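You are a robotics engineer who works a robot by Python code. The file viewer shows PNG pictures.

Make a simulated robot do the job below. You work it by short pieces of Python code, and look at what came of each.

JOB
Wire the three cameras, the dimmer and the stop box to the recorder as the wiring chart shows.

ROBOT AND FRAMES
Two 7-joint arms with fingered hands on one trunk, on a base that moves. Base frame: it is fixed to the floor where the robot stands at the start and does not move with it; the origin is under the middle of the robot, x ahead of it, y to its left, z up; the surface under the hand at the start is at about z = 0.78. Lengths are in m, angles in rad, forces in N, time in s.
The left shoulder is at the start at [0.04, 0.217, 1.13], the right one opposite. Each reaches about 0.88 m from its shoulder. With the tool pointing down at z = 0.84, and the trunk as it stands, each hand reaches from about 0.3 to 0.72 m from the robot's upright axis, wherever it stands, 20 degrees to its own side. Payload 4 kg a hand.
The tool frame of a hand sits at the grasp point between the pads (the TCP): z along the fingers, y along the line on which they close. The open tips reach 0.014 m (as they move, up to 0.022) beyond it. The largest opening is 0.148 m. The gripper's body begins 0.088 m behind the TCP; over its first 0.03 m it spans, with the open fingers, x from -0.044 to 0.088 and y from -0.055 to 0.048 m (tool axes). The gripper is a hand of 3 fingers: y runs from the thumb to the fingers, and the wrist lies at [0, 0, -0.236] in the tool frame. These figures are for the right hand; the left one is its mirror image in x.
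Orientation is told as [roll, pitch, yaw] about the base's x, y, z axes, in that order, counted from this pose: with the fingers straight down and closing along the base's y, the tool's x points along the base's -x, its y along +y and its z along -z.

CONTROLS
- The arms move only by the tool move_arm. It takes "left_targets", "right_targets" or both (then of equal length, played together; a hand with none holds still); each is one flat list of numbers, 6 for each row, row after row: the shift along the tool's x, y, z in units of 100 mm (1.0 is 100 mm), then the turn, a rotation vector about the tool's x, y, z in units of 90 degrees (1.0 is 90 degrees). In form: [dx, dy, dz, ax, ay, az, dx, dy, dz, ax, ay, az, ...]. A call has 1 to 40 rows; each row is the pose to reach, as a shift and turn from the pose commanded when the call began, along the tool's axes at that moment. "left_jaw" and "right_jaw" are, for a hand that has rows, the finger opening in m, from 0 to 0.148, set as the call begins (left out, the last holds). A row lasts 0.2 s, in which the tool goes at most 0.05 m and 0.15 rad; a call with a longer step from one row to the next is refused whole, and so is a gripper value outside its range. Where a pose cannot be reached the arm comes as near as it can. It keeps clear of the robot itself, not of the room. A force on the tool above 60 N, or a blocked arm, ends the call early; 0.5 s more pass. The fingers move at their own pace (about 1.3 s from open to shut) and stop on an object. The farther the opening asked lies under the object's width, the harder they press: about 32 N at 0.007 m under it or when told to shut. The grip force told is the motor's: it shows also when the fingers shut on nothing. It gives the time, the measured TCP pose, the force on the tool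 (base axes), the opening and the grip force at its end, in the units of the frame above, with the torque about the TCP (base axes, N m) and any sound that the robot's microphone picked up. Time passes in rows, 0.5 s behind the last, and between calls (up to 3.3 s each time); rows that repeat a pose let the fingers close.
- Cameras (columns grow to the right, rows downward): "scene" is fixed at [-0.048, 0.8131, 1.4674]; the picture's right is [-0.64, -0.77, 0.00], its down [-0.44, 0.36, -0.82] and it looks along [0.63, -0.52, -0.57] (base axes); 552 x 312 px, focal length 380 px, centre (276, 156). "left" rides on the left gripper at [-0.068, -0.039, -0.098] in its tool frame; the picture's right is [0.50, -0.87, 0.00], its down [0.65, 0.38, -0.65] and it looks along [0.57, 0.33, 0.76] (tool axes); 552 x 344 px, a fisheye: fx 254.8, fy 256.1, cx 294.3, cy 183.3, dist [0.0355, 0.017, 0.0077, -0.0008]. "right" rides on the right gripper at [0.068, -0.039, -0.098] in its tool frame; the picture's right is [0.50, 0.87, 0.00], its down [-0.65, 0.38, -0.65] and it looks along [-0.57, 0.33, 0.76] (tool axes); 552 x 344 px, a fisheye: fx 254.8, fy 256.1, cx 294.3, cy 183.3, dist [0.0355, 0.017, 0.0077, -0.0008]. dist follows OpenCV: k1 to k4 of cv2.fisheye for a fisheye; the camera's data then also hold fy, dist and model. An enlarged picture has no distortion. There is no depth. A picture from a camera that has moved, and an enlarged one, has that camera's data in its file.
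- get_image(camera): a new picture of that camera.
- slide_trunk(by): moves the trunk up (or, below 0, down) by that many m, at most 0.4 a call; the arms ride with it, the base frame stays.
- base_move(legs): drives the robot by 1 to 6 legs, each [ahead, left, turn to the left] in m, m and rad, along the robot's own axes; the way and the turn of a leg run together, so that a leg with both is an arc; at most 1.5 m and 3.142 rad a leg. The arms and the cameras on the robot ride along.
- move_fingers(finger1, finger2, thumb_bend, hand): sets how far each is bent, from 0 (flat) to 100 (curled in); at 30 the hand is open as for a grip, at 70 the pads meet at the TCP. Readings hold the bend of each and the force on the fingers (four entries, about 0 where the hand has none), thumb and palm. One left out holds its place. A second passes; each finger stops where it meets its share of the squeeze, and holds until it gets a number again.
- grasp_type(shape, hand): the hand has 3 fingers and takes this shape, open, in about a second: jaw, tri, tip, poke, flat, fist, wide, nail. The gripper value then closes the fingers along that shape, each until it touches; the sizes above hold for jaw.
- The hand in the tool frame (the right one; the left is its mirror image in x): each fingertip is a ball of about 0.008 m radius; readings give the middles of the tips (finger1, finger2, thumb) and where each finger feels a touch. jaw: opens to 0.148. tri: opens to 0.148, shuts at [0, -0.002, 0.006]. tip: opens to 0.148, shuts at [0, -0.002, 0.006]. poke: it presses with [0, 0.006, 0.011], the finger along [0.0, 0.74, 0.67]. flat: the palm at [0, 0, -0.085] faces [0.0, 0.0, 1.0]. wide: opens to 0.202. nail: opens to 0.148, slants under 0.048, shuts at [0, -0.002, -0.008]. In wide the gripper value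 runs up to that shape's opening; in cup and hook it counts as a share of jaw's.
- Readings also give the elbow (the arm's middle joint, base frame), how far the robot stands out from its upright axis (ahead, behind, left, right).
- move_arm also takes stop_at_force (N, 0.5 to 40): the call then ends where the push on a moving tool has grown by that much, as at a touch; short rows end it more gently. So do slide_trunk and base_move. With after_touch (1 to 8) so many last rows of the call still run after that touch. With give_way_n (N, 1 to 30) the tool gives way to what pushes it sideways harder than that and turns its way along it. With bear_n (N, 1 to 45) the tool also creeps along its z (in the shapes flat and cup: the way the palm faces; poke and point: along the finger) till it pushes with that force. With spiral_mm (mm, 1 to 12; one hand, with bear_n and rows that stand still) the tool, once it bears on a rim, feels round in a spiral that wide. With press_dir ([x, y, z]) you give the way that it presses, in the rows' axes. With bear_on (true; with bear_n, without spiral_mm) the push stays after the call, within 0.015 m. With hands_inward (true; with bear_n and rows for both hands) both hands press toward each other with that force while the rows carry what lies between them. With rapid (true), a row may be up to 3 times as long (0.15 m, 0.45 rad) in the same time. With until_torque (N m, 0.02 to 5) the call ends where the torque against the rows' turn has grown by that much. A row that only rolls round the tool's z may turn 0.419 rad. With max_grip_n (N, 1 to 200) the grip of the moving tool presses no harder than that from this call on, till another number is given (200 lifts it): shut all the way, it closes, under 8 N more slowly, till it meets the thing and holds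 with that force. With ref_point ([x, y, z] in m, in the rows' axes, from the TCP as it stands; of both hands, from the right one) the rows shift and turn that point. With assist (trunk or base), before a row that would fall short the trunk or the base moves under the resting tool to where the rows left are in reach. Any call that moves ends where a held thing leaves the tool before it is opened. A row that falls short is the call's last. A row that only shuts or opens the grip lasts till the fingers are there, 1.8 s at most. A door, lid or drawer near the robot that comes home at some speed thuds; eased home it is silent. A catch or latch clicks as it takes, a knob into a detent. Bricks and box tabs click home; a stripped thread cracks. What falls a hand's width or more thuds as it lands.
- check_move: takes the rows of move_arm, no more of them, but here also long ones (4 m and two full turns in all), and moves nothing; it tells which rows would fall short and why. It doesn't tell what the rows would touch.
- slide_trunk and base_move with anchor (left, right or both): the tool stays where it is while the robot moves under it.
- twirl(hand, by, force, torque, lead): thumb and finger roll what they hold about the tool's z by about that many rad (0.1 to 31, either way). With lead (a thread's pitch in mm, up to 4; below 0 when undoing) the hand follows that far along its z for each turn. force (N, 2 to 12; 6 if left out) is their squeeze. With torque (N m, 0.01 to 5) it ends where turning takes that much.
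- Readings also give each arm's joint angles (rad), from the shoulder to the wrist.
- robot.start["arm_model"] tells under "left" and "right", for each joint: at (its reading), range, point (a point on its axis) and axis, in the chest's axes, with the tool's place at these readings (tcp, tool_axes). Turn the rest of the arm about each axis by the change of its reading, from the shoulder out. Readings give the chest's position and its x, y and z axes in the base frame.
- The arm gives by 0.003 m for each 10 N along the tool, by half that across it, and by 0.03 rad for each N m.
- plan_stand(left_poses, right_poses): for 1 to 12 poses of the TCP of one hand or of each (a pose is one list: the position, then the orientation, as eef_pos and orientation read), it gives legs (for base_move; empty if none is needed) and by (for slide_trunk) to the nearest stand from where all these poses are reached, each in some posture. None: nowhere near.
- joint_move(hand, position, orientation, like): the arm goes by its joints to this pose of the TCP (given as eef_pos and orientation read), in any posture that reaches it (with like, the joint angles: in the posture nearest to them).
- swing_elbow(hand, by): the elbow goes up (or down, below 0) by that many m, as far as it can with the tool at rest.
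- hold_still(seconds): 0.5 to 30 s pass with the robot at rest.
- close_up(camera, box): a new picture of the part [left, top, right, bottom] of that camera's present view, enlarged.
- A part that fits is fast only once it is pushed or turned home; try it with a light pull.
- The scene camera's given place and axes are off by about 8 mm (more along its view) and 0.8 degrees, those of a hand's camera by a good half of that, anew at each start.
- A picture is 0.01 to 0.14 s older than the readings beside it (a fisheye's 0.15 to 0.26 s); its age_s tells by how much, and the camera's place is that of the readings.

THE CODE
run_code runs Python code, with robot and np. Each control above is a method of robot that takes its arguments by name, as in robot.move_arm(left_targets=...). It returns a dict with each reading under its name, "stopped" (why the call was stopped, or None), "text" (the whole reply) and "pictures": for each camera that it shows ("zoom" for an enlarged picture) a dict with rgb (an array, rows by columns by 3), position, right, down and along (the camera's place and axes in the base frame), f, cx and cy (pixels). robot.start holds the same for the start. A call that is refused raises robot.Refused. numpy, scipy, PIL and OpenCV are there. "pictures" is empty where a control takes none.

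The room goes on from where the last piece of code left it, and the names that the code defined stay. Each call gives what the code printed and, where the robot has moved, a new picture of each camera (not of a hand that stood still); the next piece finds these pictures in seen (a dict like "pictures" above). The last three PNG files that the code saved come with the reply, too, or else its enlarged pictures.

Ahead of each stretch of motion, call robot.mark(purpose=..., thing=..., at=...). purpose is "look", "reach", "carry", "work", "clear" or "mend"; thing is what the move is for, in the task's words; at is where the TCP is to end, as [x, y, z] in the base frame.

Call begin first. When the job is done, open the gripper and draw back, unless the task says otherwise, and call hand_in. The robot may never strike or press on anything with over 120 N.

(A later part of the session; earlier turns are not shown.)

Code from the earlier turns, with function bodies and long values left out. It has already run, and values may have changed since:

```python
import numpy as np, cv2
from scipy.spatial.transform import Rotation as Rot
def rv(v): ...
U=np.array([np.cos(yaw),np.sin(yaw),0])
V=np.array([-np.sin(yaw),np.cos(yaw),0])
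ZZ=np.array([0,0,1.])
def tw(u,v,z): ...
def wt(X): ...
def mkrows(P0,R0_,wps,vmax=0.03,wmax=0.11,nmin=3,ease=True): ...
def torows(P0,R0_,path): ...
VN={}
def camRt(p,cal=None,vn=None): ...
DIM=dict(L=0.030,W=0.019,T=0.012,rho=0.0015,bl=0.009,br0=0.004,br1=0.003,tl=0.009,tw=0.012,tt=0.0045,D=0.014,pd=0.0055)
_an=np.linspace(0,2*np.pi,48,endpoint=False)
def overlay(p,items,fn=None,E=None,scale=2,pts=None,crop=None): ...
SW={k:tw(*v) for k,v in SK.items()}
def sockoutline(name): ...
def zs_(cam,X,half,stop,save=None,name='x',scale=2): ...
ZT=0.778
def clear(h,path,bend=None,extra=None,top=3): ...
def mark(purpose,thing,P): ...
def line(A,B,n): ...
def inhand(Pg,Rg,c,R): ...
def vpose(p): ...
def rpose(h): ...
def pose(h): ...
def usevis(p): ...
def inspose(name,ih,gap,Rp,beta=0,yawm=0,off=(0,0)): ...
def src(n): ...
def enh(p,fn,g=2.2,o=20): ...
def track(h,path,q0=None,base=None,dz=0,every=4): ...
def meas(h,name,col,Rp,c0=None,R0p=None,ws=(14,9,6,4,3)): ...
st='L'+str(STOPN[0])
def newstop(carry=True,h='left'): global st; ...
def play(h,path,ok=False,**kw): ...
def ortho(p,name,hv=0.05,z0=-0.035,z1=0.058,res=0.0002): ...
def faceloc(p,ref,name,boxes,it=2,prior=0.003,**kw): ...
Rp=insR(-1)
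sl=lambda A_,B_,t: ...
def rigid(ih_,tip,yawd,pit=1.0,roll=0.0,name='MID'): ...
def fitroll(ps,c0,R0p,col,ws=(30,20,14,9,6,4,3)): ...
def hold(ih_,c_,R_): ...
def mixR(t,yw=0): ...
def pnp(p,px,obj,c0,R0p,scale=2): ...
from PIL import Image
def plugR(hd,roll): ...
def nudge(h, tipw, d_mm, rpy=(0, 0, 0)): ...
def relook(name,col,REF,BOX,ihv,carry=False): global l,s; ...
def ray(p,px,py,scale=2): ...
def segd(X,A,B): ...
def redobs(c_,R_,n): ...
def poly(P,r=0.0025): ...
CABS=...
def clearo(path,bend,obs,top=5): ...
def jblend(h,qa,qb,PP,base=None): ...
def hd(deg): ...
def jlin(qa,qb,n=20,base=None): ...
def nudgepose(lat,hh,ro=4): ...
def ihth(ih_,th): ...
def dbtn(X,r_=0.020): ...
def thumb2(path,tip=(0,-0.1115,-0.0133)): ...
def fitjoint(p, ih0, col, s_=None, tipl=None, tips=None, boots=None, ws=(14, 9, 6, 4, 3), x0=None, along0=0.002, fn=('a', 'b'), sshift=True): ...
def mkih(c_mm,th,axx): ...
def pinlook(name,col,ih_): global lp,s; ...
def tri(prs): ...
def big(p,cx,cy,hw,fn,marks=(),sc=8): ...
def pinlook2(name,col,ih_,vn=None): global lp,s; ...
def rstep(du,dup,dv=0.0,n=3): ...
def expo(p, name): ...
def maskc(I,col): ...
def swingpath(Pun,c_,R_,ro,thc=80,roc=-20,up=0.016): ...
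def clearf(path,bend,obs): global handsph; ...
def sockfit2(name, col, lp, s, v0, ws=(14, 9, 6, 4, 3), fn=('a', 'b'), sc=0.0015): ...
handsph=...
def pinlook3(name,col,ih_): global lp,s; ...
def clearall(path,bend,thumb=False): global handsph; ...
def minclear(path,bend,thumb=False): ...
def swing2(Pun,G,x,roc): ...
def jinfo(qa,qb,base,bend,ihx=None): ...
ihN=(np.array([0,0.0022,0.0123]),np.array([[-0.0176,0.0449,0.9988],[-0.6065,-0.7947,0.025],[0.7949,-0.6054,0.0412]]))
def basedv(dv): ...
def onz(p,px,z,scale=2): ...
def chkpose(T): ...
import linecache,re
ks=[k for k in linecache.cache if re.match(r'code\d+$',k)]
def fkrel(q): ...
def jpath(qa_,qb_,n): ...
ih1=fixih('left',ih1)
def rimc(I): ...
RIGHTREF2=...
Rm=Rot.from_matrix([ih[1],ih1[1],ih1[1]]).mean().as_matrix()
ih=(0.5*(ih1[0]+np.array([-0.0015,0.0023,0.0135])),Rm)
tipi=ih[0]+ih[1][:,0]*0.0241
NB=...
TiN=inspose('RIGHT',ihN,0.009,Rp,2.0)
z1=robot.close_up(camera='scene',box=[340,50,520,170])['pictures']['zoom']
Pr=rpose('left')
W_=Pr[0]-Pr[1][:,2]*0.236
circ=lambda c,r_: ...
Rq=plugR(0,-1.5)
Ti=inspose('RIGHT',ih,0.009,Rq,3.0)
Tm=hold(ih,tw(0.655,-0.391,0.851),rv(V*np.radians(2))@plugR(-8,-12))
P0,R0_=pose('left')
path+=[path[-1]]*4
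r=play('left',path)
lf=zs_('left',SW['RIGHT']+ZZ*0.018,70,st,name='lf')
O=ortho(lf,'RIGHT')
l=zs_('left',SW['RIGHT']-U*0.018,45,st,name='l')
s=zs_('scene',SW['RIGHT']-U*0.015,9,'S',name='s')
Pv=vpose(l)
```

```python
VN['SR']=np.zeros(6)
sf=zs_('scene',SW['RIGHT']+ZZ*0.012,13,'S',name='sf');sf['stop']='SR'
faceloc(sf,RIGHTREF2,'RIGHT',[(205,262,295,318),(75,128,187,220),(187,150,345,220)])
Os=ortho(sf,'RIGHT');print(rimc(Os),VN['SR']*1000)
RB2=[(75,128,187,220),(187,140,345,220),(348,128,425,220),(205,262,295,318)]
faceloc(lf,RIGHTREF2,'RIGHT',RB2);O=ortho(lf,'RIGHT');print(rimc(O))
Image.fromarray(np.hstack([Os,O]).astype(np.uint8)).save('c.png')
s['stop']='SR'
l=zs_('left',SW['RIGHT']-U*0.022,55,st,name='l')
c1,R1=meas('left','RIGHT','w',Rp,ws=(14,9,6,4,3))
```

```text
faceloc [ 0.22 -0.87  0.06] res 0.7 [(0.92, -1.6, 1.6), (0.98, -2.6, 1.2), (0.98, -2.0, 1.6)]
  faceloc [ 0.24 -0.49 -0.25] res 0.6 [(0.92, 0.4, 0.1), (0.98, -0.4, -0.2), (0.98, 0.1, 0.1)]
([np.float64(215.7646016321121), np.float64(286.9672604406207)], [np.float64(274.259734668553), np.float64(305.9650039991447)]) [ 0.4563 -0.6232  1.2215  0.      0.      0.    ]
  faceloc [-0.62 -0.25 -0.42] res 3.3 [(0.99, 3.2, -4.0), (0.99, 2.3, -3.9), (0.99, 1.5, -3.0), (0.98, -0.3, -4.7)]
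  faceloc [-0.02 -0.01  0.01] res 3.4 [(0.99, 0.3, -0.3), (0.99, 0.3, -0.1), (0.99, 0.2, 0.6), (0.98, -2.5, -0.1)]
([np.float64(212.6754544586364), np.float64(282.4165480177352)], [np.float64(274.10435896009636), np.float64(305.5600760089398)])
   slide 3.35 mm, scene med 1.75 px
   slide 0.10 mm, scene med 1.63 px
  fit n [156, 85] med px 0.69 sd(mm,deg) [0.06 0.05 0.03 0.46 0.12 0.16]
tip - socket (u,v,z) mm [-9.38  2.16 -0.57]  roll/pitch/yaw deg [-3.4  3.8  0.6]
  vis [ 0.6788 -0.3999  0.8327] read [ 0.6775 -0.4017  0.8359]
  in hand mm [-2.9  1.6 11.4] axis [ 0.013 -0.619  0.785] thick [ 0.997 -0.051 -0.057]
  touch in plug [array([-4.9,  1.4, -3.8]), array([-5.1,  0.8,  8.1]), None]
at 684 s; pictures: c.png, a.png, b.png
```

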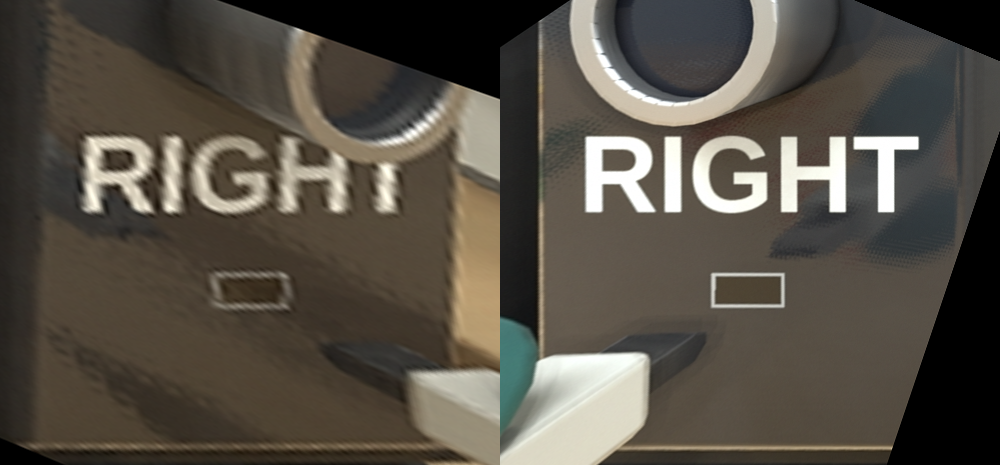

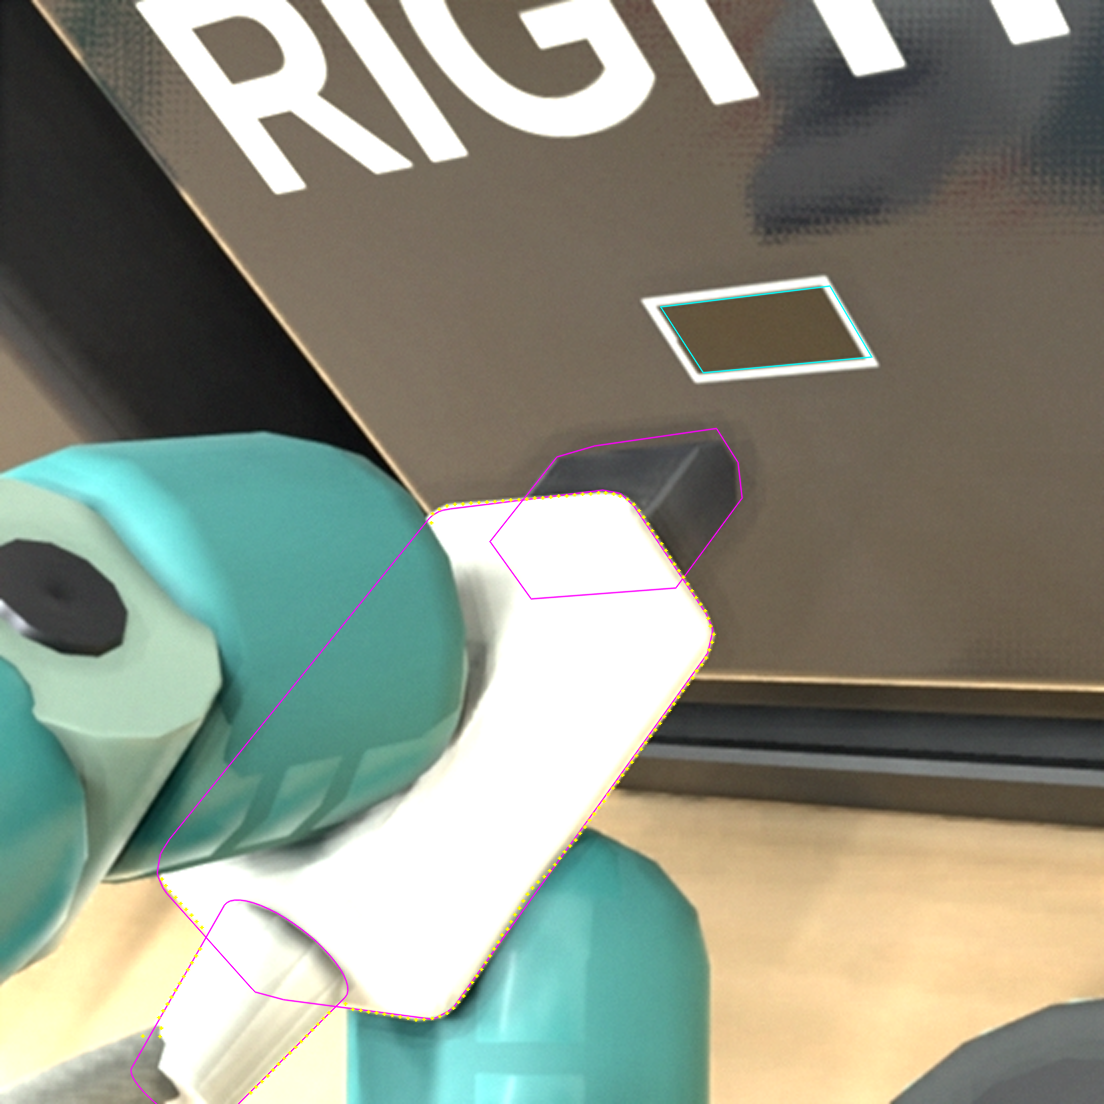

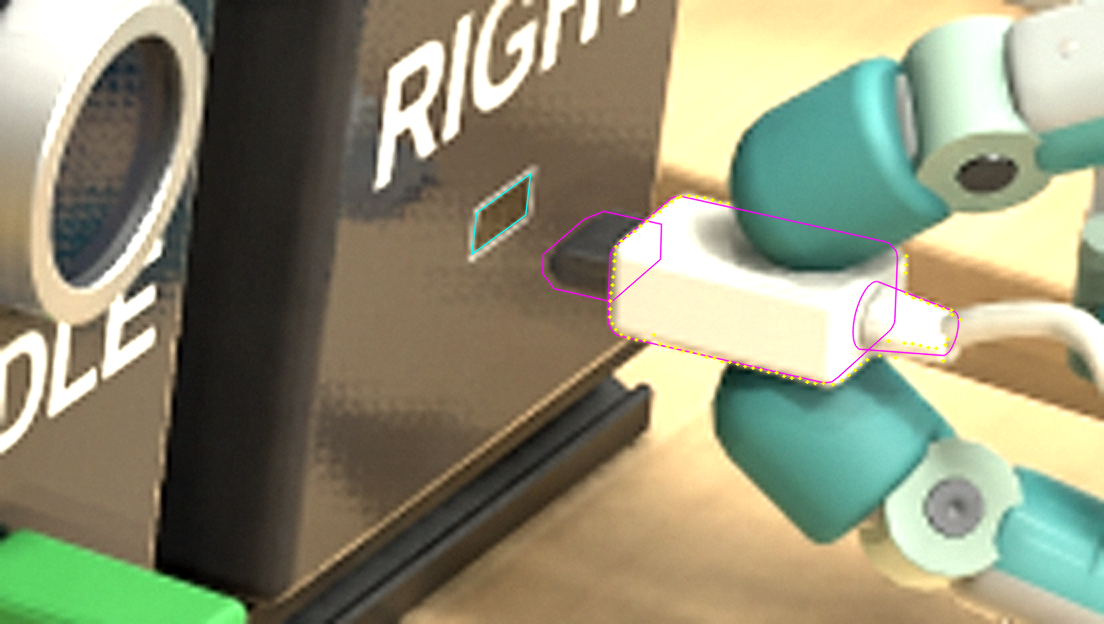

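```python
def sockreg(p,name='RIGHT',it=2):
    # shift the camera across its line of sight so that the rim's middle falls on the socket
    for _ in range(it):
        xs,ys=rimc(ortho(p,name));Xs=SW[name]+V*(0.05-np.mean(xs)*0.0002)+ZZ*(0.058-np.mean(ys)*0.0002)
        o,C=camRt(p);d=Xs-o;d/=np.linalg.norm(d);e=SW[name]-Xs;e-=d*(e@d);VN[p['stop']][:3]+=C.T@e
    print('  rim',np.round(xs,1),np.round(ys,1))
VN[st]=np.zeros(6);faceloc(lf,RIGHTREF2,'RIGHT',RB2[:3]);sockreg(lf)
s2=zs_('scene',SW['RIGHT']-U*0.010,5,'S',name='s2');s2['stop']='SR';sockreg(sf);print(rimc(ortho(s,'RIGHT')))
l2=zs_('left',SW['RIGHT']-U*0.008,24,st,name='l2')
Image.fromarray(cv2.resize(enh(l2,None,2.6,5)['rgb'],None,fx=2,fy=2,interpolation=cv2.INTER_CUBIC)).save('a.png')
Image.fromarray(cv2.resize(enh(s2,None,2.2,5)['rgb'],None,fx=2,fy=2,interpolation=cv2.INTER_CUBIC)).save('b.png')
Image.fromarray(cv2.resize(l['rgb'],None,fx=2,fy=2,interpolation=cv2.INTER_CUBIC)).save('c.png')
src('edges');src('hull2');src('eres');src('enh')
```

```text
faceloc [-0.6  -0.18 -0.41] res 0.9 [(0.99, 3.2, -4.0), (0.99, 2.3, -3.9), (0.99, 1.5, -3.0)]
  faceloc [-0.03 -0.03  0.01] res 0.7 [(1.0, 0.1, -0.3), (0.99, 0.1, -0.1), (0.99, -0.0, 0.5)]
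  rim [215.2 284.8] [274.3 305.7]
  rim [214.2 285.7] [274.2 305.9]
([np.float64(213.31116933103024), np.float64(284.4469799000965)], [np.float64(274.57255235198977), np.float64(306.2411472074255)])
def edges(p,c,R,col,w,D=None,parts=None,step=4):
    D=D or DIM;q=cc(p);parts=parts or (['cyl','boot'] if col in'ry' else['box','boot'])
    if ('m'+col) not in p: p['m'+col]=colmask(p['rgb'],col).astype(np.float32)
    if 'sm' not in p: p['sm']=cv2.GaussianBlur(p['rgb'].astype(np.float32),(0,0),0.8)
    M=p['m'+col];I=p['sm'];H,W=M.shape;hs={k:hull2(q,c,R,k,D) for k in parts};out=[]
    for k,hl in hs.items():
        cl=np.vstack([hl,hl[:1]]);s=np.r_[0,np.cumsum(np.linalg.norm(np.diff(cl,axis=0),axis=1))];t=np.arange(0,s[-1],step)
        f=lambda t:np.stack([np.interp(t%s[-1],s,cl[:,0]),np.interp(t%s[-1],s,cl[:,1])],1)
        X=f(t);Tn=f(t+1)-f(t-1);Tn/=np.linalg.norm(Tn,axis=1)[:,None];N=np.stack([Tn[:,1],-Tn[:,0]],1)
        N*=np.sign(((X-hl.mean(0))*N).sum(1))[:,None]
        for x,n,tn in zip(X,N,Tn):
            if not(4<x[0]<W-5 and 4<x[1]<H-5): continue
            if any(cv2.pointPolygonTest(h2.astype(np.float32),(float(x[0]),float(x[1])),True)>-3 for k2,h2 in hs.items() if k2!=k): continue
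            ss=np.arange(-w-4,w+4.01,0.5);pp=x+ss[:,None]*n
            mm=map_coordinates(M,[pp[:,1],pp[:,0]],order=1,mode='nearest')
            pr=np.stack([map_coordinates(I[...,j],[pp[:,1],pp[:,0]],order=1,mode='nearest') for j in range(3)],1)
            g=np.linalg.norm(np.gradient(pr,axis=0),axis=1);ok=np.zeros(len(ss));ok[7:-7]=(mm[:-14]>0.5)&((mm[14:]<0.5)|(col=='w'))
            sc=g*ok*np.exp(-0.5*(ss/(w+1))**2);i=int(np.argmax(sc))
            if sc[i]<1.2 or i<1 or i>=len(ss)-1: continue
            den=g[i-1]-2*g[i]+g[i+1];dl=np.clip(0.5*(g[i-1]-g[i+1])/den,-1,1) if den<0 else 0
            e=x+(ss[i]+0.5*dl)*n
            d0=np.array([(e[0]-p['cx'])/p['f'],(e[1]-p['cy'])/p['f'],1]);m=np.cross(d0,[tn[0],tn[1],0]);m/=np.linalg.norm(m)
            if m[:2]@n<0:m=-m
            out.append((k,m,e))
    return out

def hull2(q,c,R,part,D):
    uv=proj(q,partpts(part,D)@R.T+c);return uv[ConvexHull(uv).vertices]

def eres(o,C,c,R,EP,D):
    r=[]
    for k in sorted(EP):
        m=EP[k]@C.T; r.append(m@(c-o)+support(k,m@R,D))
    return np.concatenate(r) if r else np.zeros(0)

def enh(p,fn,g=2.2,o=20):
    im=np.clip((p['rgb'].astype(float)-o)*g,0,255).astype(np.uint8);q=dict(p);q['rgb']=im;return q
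at 684 s; pictures: a.png, b.png, c.png
```

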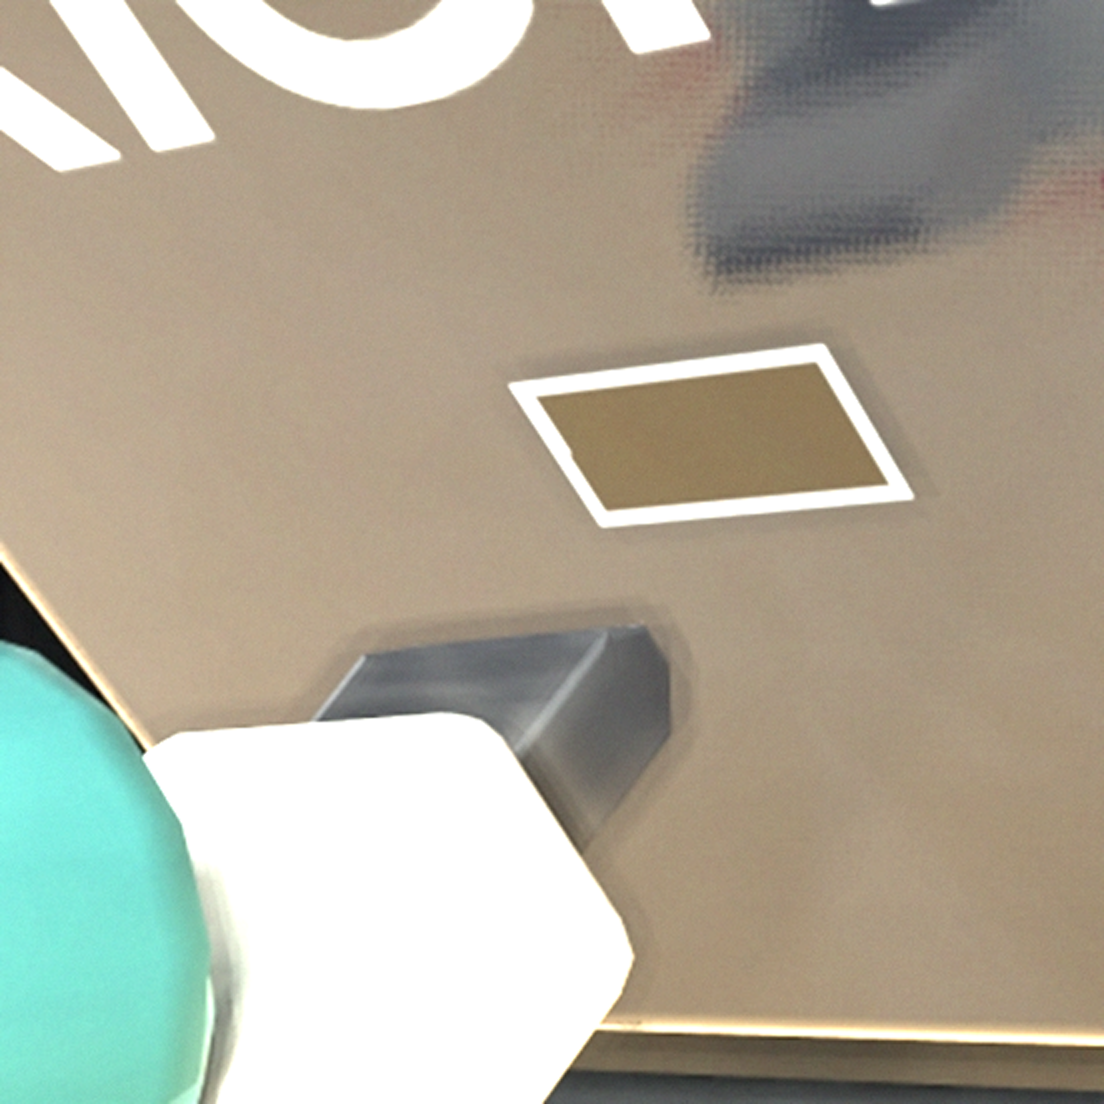

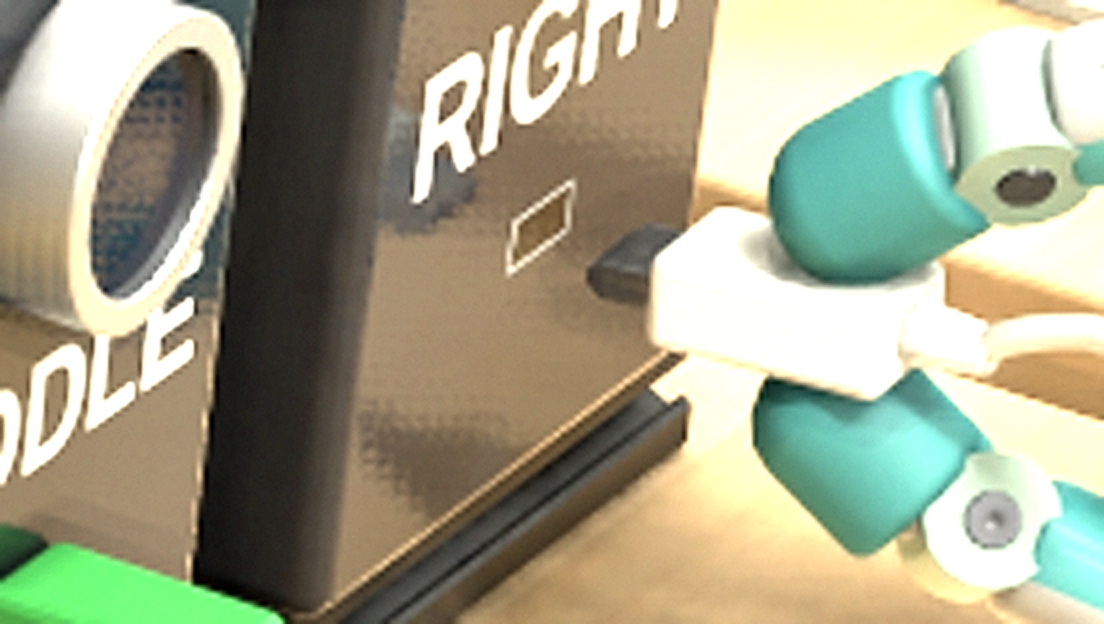

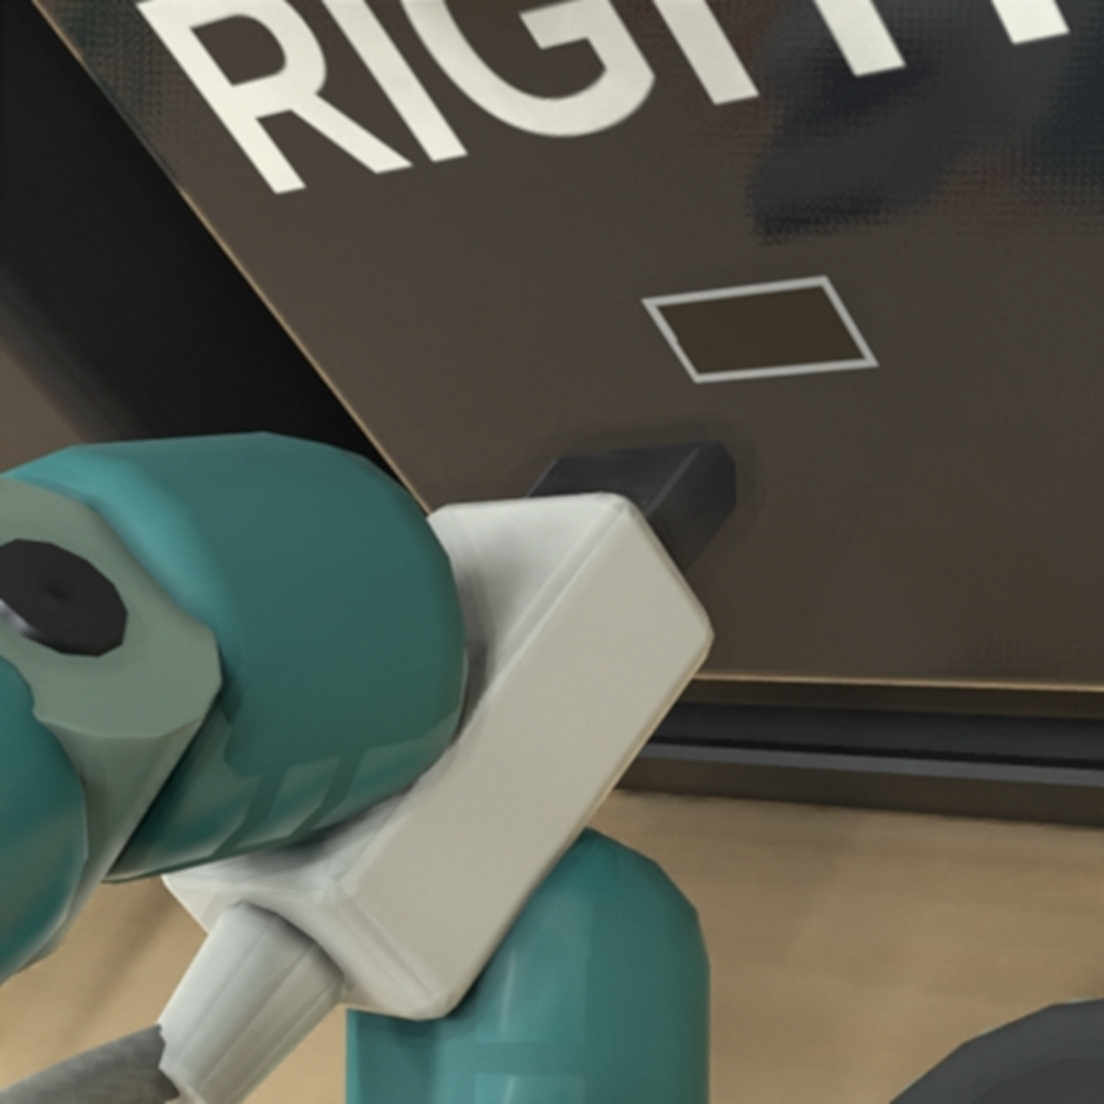

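```python
s['stop']='SR'
Pv=vpose(l)
c1,R1=meas('left','RIGHT','w',Rp,ws=(14,9,6,4,3))
# tongue corners in l2 -> plane of the chamfer start
def tongue(p,cor,c1,R1,xs=0.0228):
    X0=c1+R1[:,0]*xs;out=[]
    for q in cor:
        o,d=ray(p,*q);out.append(o+d*((X0-o)@R1[:,0])/(d@R1[:,0]))
    TL,TR,BR=out
    print('  corners - socket mm',[(wt(x-SW['RIGHT'])*1000).round(2).tolist() for x in out])
    print('  w %.2f h %.2f roll %.1f'%(np.linalg.norm(TL-TR)*1e3,np.linalg.norm(TR-BR)*1e3,np.degrees(np.arctan2((TL-TR)[2],(TL-TR)@V))),'mid',(wt((TL+BR)/2-SW['RIGHT'])*1000).round(2))
for xs in (0.0222,0.0228): tongue(l2,[(365,656),(605,630),(669,733)],c1,R1,xs)
for q in [(538,399),(815,362),(888,485),(608,511)]:
    o,d=ray(l2,*q);print((wt(o+d*((SW['RIGHT']-o)@U)/(d@U)-SW['RIGHT'])*1000).round(2))
o,d=ray(l2,700,440);print('los',wt(d).round(3));o,d=ray(s,500,215);print('scene los',wt(d).round(3))
```

```text
slide 3.41 mm, scene med 1.71 px
   slide 0.10 mm, scene med 1.66 px
  fit n [156, 86] med px 0.62 sd(mm,deg) [0.04 0.05 0.03 0.26 0.1  0.14]
tip - socket (u,v,z) mm [-9.08  2.   -0.8 ]  roll/pitch/yaw deg [-3.1  3.8  0.6]
  vis [ 0.6791 -0.4001  0.8325] read [ 0.6775 -0.4017  0.8359]
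  in hand mm [-2.9  1.6 11.5] axis [ 0.012 -0.619  0.785] thick [ 0.997 -0.048 -0.053]
  touch in plug [array([-5. ,  1.5, -3.9]), array([-5.1,  0.9,  8. ]), None]
  corners - socket mm [[-10.94, 8.34, 0.92], [-10.82, -3.12, 1.3], [-11.11, -3.29, -3.14]]
  w 11.46 h 4.45 roll -1.9 mid [-11.03   2.52  -1.11]
  corners - socket mm [[-10.38, 9.11, 0.42], [-10.26, -2.43, 0.79], [-10.55, -2.6, -3.68]]
  w 11.55 h 4.48 roll -1.9 mid [-10.47   3.26  -1.63]
[0.   6.22 2.51]
[ 0.   -6.38  2.63]
[-0.   -6.39 -2.77]
[ 0.    6.33 -2.77]
los [ 0.59   0.656 -0.471]
scene los [ 0.392 -0.814 -0.428]
at 684 s; pictures: a.png, b.png
```

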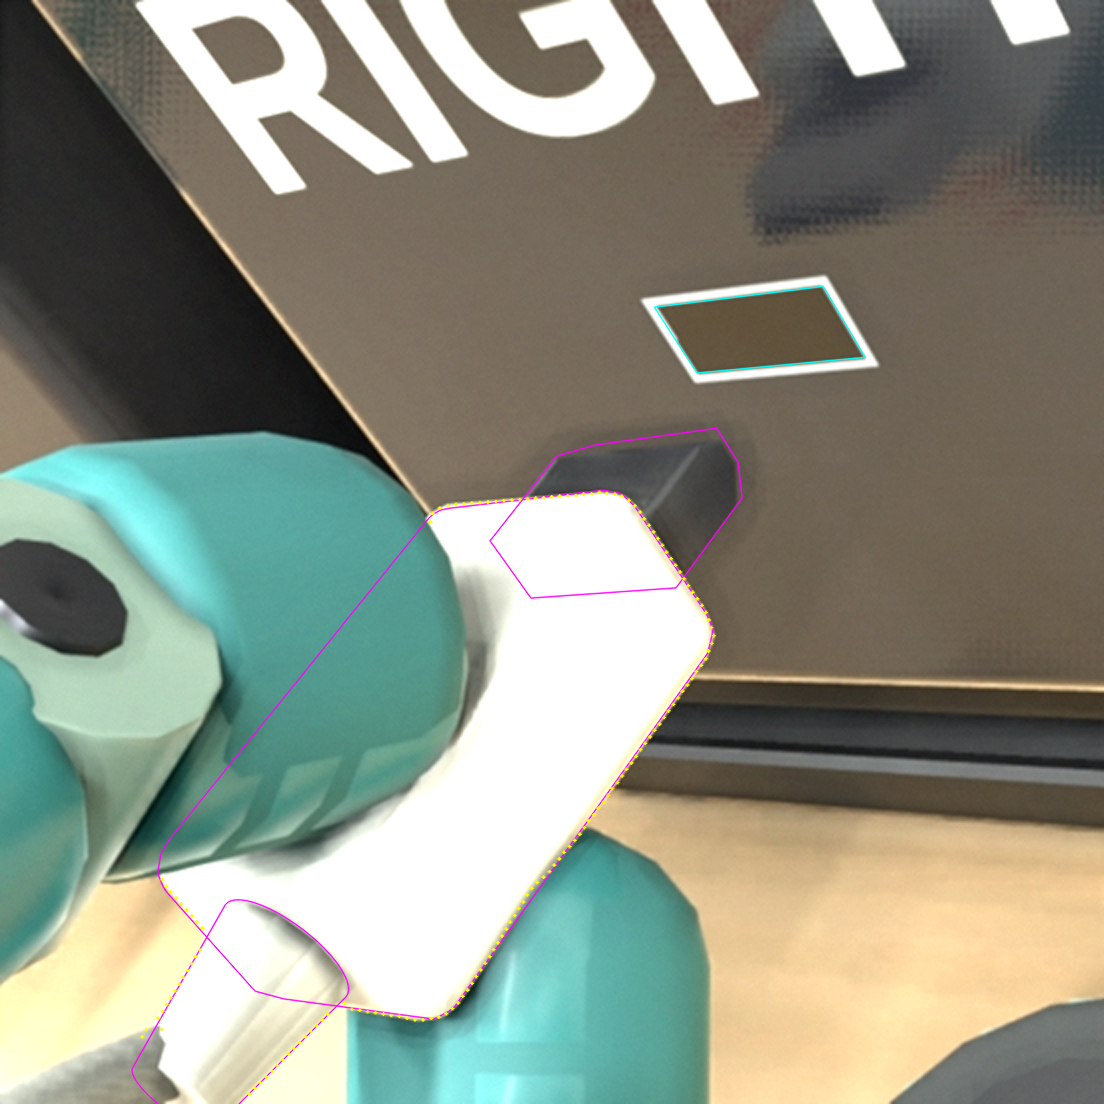

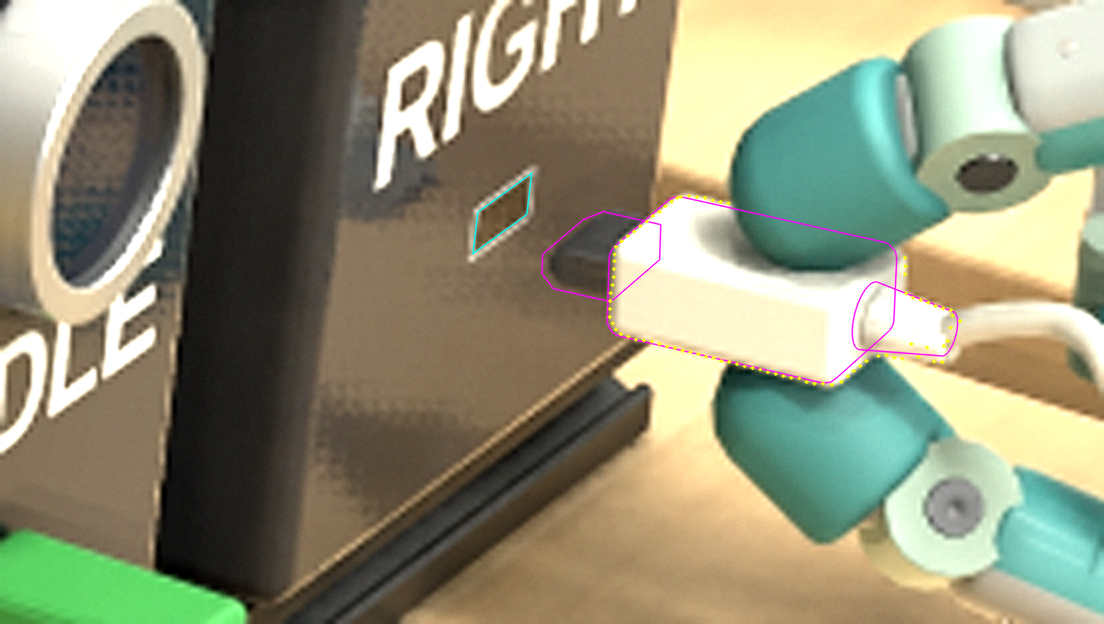

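```python
DIM0=dict(DIM);VNs=VN[st].copy()
for sc in (1.0,1.02,1.035):
    for k in ('L','W','T','bl','br0','br1'): DIM[k]=DIM0[k]*sc
    VN[st]=np.zeros(6);faceloc(lf,RIGHTREF2,'RIGHT',RB2[:3],it=1);sockreg(lf)
    print('scale',sc);c1,R1=meas('left','RIGHT','w',Rp,ws=(14,9,6,4,3))
    tongue(l2,[(365,656),(605,630),(669,733)],c1,R1,DIM['L']/2+0.0071)
DIM.update(DIM0)
```

```text
faceloc [-0.6  -0.18 -0.41] res 0.9 [(0.99, 3.2, -4.0), (0.99, 2.3, -3.9), (0.99, 1.5, -3.0)]
  rim [215.2 284.8] [274.3 305.7]
scale 1.0
   slide 3.37 mm, scene med 1.69 px
   slide 0.10 mm, scene med 1.66 px
  fit n [156, 86] med px 0.62 sd(mm,deg) [0.04 0.05 0.03 0.26 0.1  0.14]
tip - socket (u,v,z) mm [-9.08  2.   -0.8 ]  roll/pitch/yaw deg [-3.1  3.8  0.6]
  vis [ 0.6791 -0.4001  0.8325] read [ 0.6775 -0.4017  0.8359]
  in hand mm [-2.9  1.6 11.5] axis [ 0.012 -0.619  0.785] thick [ 0.997 -0.048 -0.053]
  touch in plug [array([-5. ,  1.5, -3.9]), array([-5.1,  0.9,  8. ]), None]
  corners - socket mm [[-11.3, 7.84, 1.25], [-11.18, -3.56, 1.62], [-11.47, -3.73, -2.8]]
  w 11.41 h 4.43 roll -1.9 mid [-11.39   2.06  -0.77]
  faceloc [-0.6  -0.18 -0.41] res 0.9 [(0.99, 3.2, -4.0), (0.99, 2.3, -3.9), (0.99, 1.5, -3.0)]
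  rim [215.2 284.8] [274.3 305.7]
scale 1.02
   slide 0.05 mm, scene med 0.90 px
  fit n [155, 86] med px 0.58 sd(mm,deg) [0.04 0.04 0.03 0.27 0.09 0.13]
tip - socket (u,v,z) mm [-9.63  2.   -0.65]  roll/pitch/yaw deg [-2.5  3.7  0.8]
  vis [ 0.6771 -0.4024  0.8341] read [ 0.6775 -0.4017  0.8359]
  in hand mm [-1.4  2.5 13.8] axis [ 0.011 -0.616  0.788] thick [ 0.998 -0.041 -0.046]
  touch in plug [array([-6.3,  3.6, -5.2]), array([-6.4,  3.1,  6.7]), None]
  corners - socket mm [[-11.86, 7.62, 1.53], [-11.69, -3.94, 1.87], [-11.98, -4.11, -2.64]]
  w 11.57 h 4.52 roll -1.7 mid [-11.92   1.76  -0.55]
  faceloc [-0.6  -0.18 -0.41] res 0.9 [(0.99, 3.2, -4.0), (0.99, 2.3, -3.9), (0.99, 1.5, -3.0)]
  rim [215.2 284.8] [274.3 305.7]
scale 1.035
   slide -2.91 mm, scene med 1.01 px
   slide 0.06 mm, scene med 0.91 px
  fit n [156, 87] med px 0.45 sd(mm,deg) [0.03 0.04 0.02 0.21 0.07 0.13]
tip - socket (u,v,z) mm [-10.04   1.86  -0.55]  roll/pitch/yaw deg [-1.6  3.5  0.5]
  vis [ 0.6753 -0.4043  0.8355] read [ 0.6775 -0.4017  0.8359]
  in hand mm [-0.1  3.2 15.9] axis [ 0.007 -0.62   0.785] thick [ 0.999 -0.03  -0.033]
  touch in plug [array([-7.4,  5.5, -6.5]), array([-7.6,  5.2,  5.4]), None]
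  corners - socket mm [[-12.25, 7.56, 1.7], [-12.14, -4.28, 2.09], [-12.42, -4.43, -2.5]]
  w 11.85 h 4.61 roll -1.9 mid [-12.34   1.56  -0.4 ]
at 684 s; pictures: a.png, b.png
```

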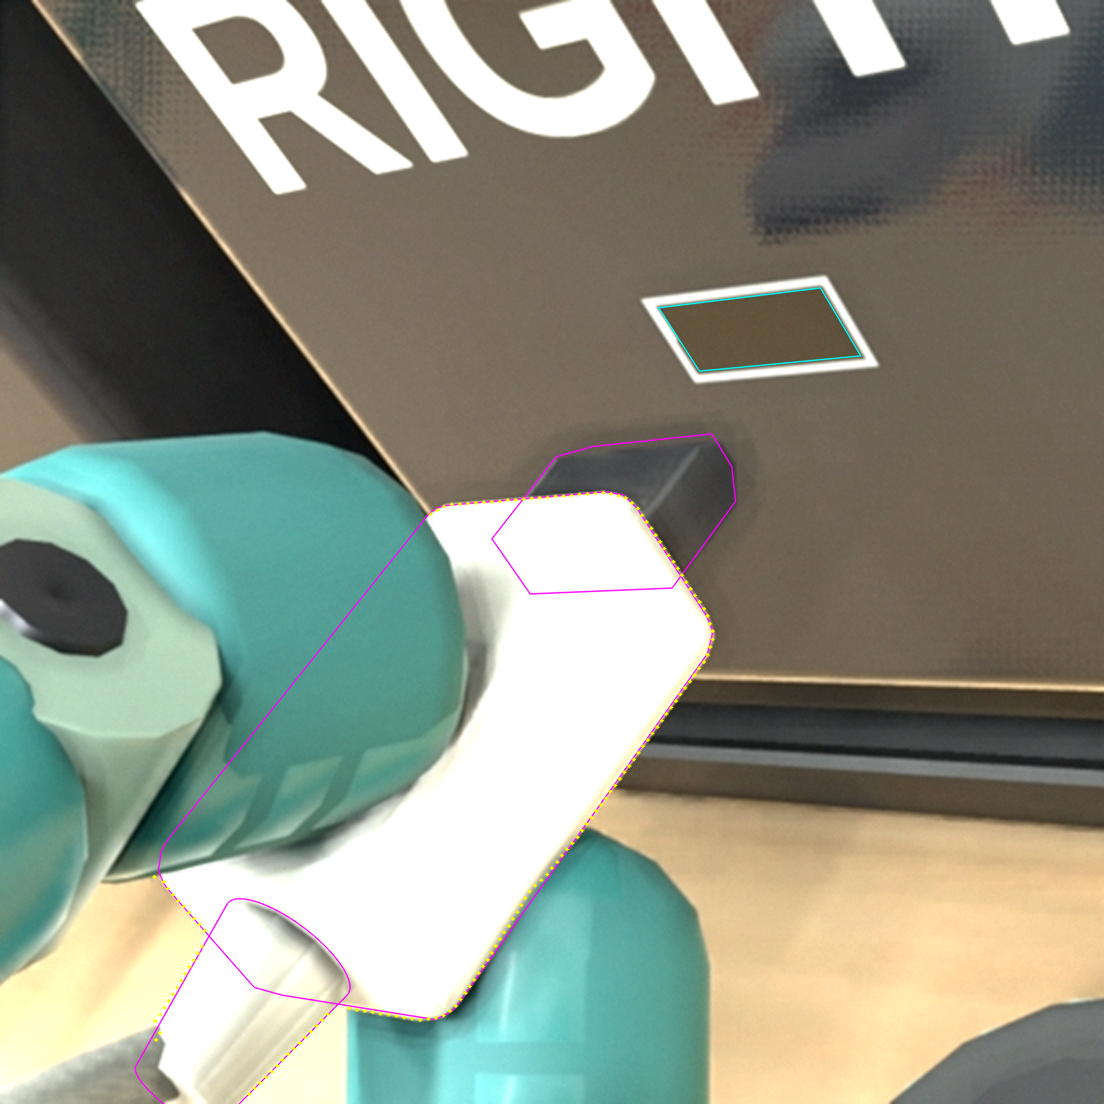

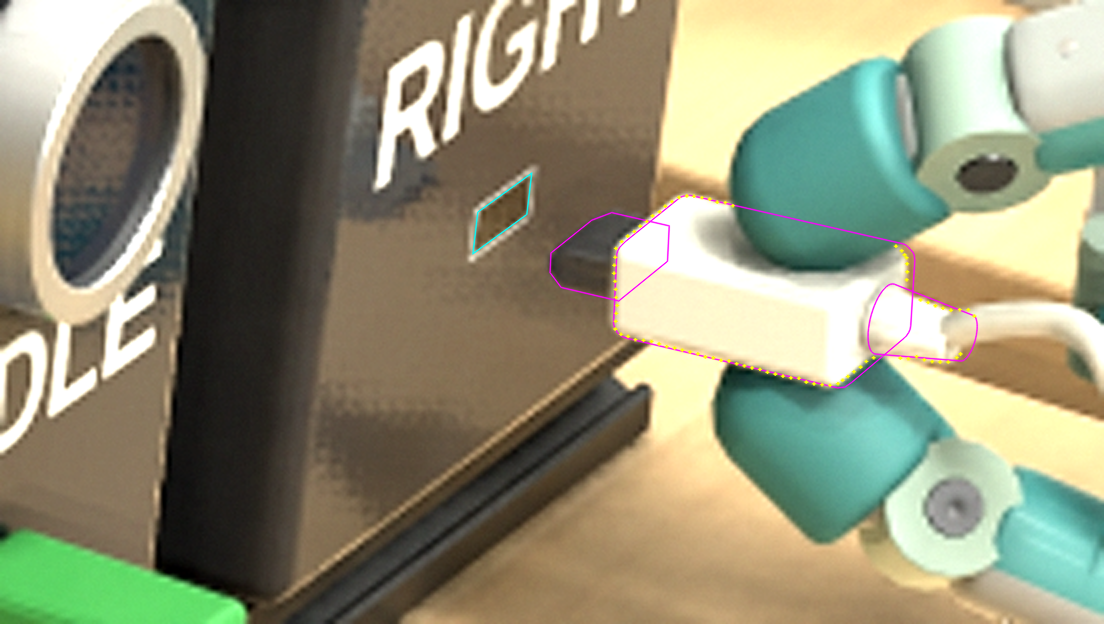

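```python
for k in ('L','W','T','bl','br0','br1'): DIM[k]=DIM0[k]*1.02
VN[st]=np.zeros(6);faceloc(lf,RIGHTREF2,'RIGHT',RB2[:3],it=1);sockreg(lf)
c1,R1=meas('left','RIGHT','w',Rp,ws=(14,9,6,4,3))
ihv=inhand(*vpose(l),c1,R1)
tip=c1+R1[:,0]*(DIM['L']/2+DIM['tl'])
T2=nudge('left',tip,(7.6,-1.9,0.6),(0.7,-0.5,-0.5))
mark('carry','white plug',T2[0])
r=play('left',line(pose('left'),T2,3)+[T2]*3)
def relookR(ihv,sock=True):
    global l,s,lf,l2
    newstop(False,'left');lf=zs_('left',SW['RIGHT']+ZZ*0.018,70,st,name='lf');faceloc(lf,RIGHTREF2,'RIGHT',RB2[:3])
    o,C=camRt(lf);VN[st][:3]+=C.T@SOFF
    l=zs_('left',SW['RIGHT']-U*0.018,55,st,name='l');s=zs_('scene',SW['RIGHT']-U*0.015,9,'S',name='s');s['stop']='SR'
    Pv=vpose(l);out=meas('left','RIGHT','w',Rp,Pv[0]+Pv[1]@ihv[0],Pv[1]@ihv[1],ws=(20,14,9,6,4,3))
    l2=zs_('left',SW['RIGHT']-U*0.004,24,st,name='l2');overlay(enh(l2,None,2.2,5),[],'c',pts=[sockoutline('RIGHT')])
    return out
# offset between registering on the lettering and on the rim, from the last stop
v1=VN[st].copy();VN[st]=np.zeros(6);faceloc(lf,RIGHTREF2,'RIGHT',RB2[:3]);va=VN[st].copy();sockreg(lf);SOFF=camRt(lf)[1]@(VN[st]-va)[:3];print('SOFF',wt(SOFF)*1000)
c1,R1=relookR(ihv)
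```

```text
faceloc [-0.6  -0.18 -0.41] res 0.9 [(0.99, 3.2, -4.0), (0.99, 2.3, -3.9), (0.99, 1.5, -3.0)]
  rim [215.2 284.8] [274.3 305.7]
   slide 0.05 mm, scene med 0.90 px
  fit n [155, 86] med px 0.58 sd(mm,deg) [0.04 0.04 0.03 0.27 0.09 0.13]
tip - socket (u,v,z) mm [-9.63  2.   -0.65]  roll/pitch/yaw deg [-2.5  3.7  0.8]
  vis [ 0.6771 -0.4024  0.8341] read [ 0.6775 -0.4017  0.8359]
  in hand mm [-1.4  2.5 13.8] axis [ 0.011 -0.616  0.788] thick [ 0.998 -0.041 -0.046]
  touch in plug [array([-6.3,  3.6, -5.2]), array([-6.4,  3.1,  6.7]), None]
t 684.9 stopped None | uvz [ 0.6839 -0.4037  0.8356] F(uvz) [ 0.1 -0.1 -0.5] T [ 0.01 -0.02 -0.03] w 0.0385 gf 11.3
   q [0.826, 0.302, -1.227, 1.332, 0.208, -2.337, -2.217] elb [ 0.372 -0.302  0.888] bend [67.0, 68.0, 100.0] ff [11.5, 11.6, 0.1, 0.0, 0.0, 0.1] tips [[-0.0118, 0.0036, 0.0078], [0.0096, 0.0027, 0.0071], [0.0006, 0.0278, -0.0379]]
   > left joints allow a turn about the tool's z of: [1.571, -4.363]
   err mm(uvz) [-1.1 -0.3 -0.5] deg [-0.25 -0.13 -0.2 ] rows 6
  faceloc [-0.6  -0.18 -0.41] res 0.9 [(0.99, 3.2, -4.0), (0.99, 2.3, -3.9), (0.99, 1.5, -3.0)]
  faceloc [-0.03 -0.03  0.01] res 0.7 [(1.0, 0.1, -0.3), (0.99, 0.1, -0.1), (0.99, -0.0, 0.5)]
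  rim [215.2 284.8] [274.3 305.7]
SOFF [ 0.1956 -0.3237 -0.2047]
  faceloc [-0.25  0.2   0.23] res 1.1 [(1.0, 2.8, -0.1), (0.99, 2.4, 0.3), (0.99, 2.1, 1.3)]
  faceloc [ 0.01  0.01 -0.  ] res 1.0 [(1.0, -0.0, -0.6), (0.99, -0.0, -0.1), (0.99, -0.0, 0.8)]
   slide -0.32 mm, scene med 1.37 px
   slide -0.01 mm, scene med 1.36 px
  fit n [167, 86] med px 0.47 sd(mm,deg) [0.04 0.04 0.03 0.25 0.09 0.12]
tip - socket (u,v,z) mm [-2.77  1.37  0.23]  roll/pitch/yaw deg [-1.6  2.9 -0.3]
  vis [ 0.6837 -0.4027  0.8346] read [ 0.6839 -0.4037  0.8356]
  in hand mm [-1.3  2.5 14.1] axis [ 0.008 -0.624  0.781] thick [ 0.998 -0.04  -0.042]
  touch in plug [array([-6.3,  3. , -5.9]), array([-6.7,  3.1,  6.5]), None]
at 685 s; pictures: scene, left, a.png, b.png, c.png
```

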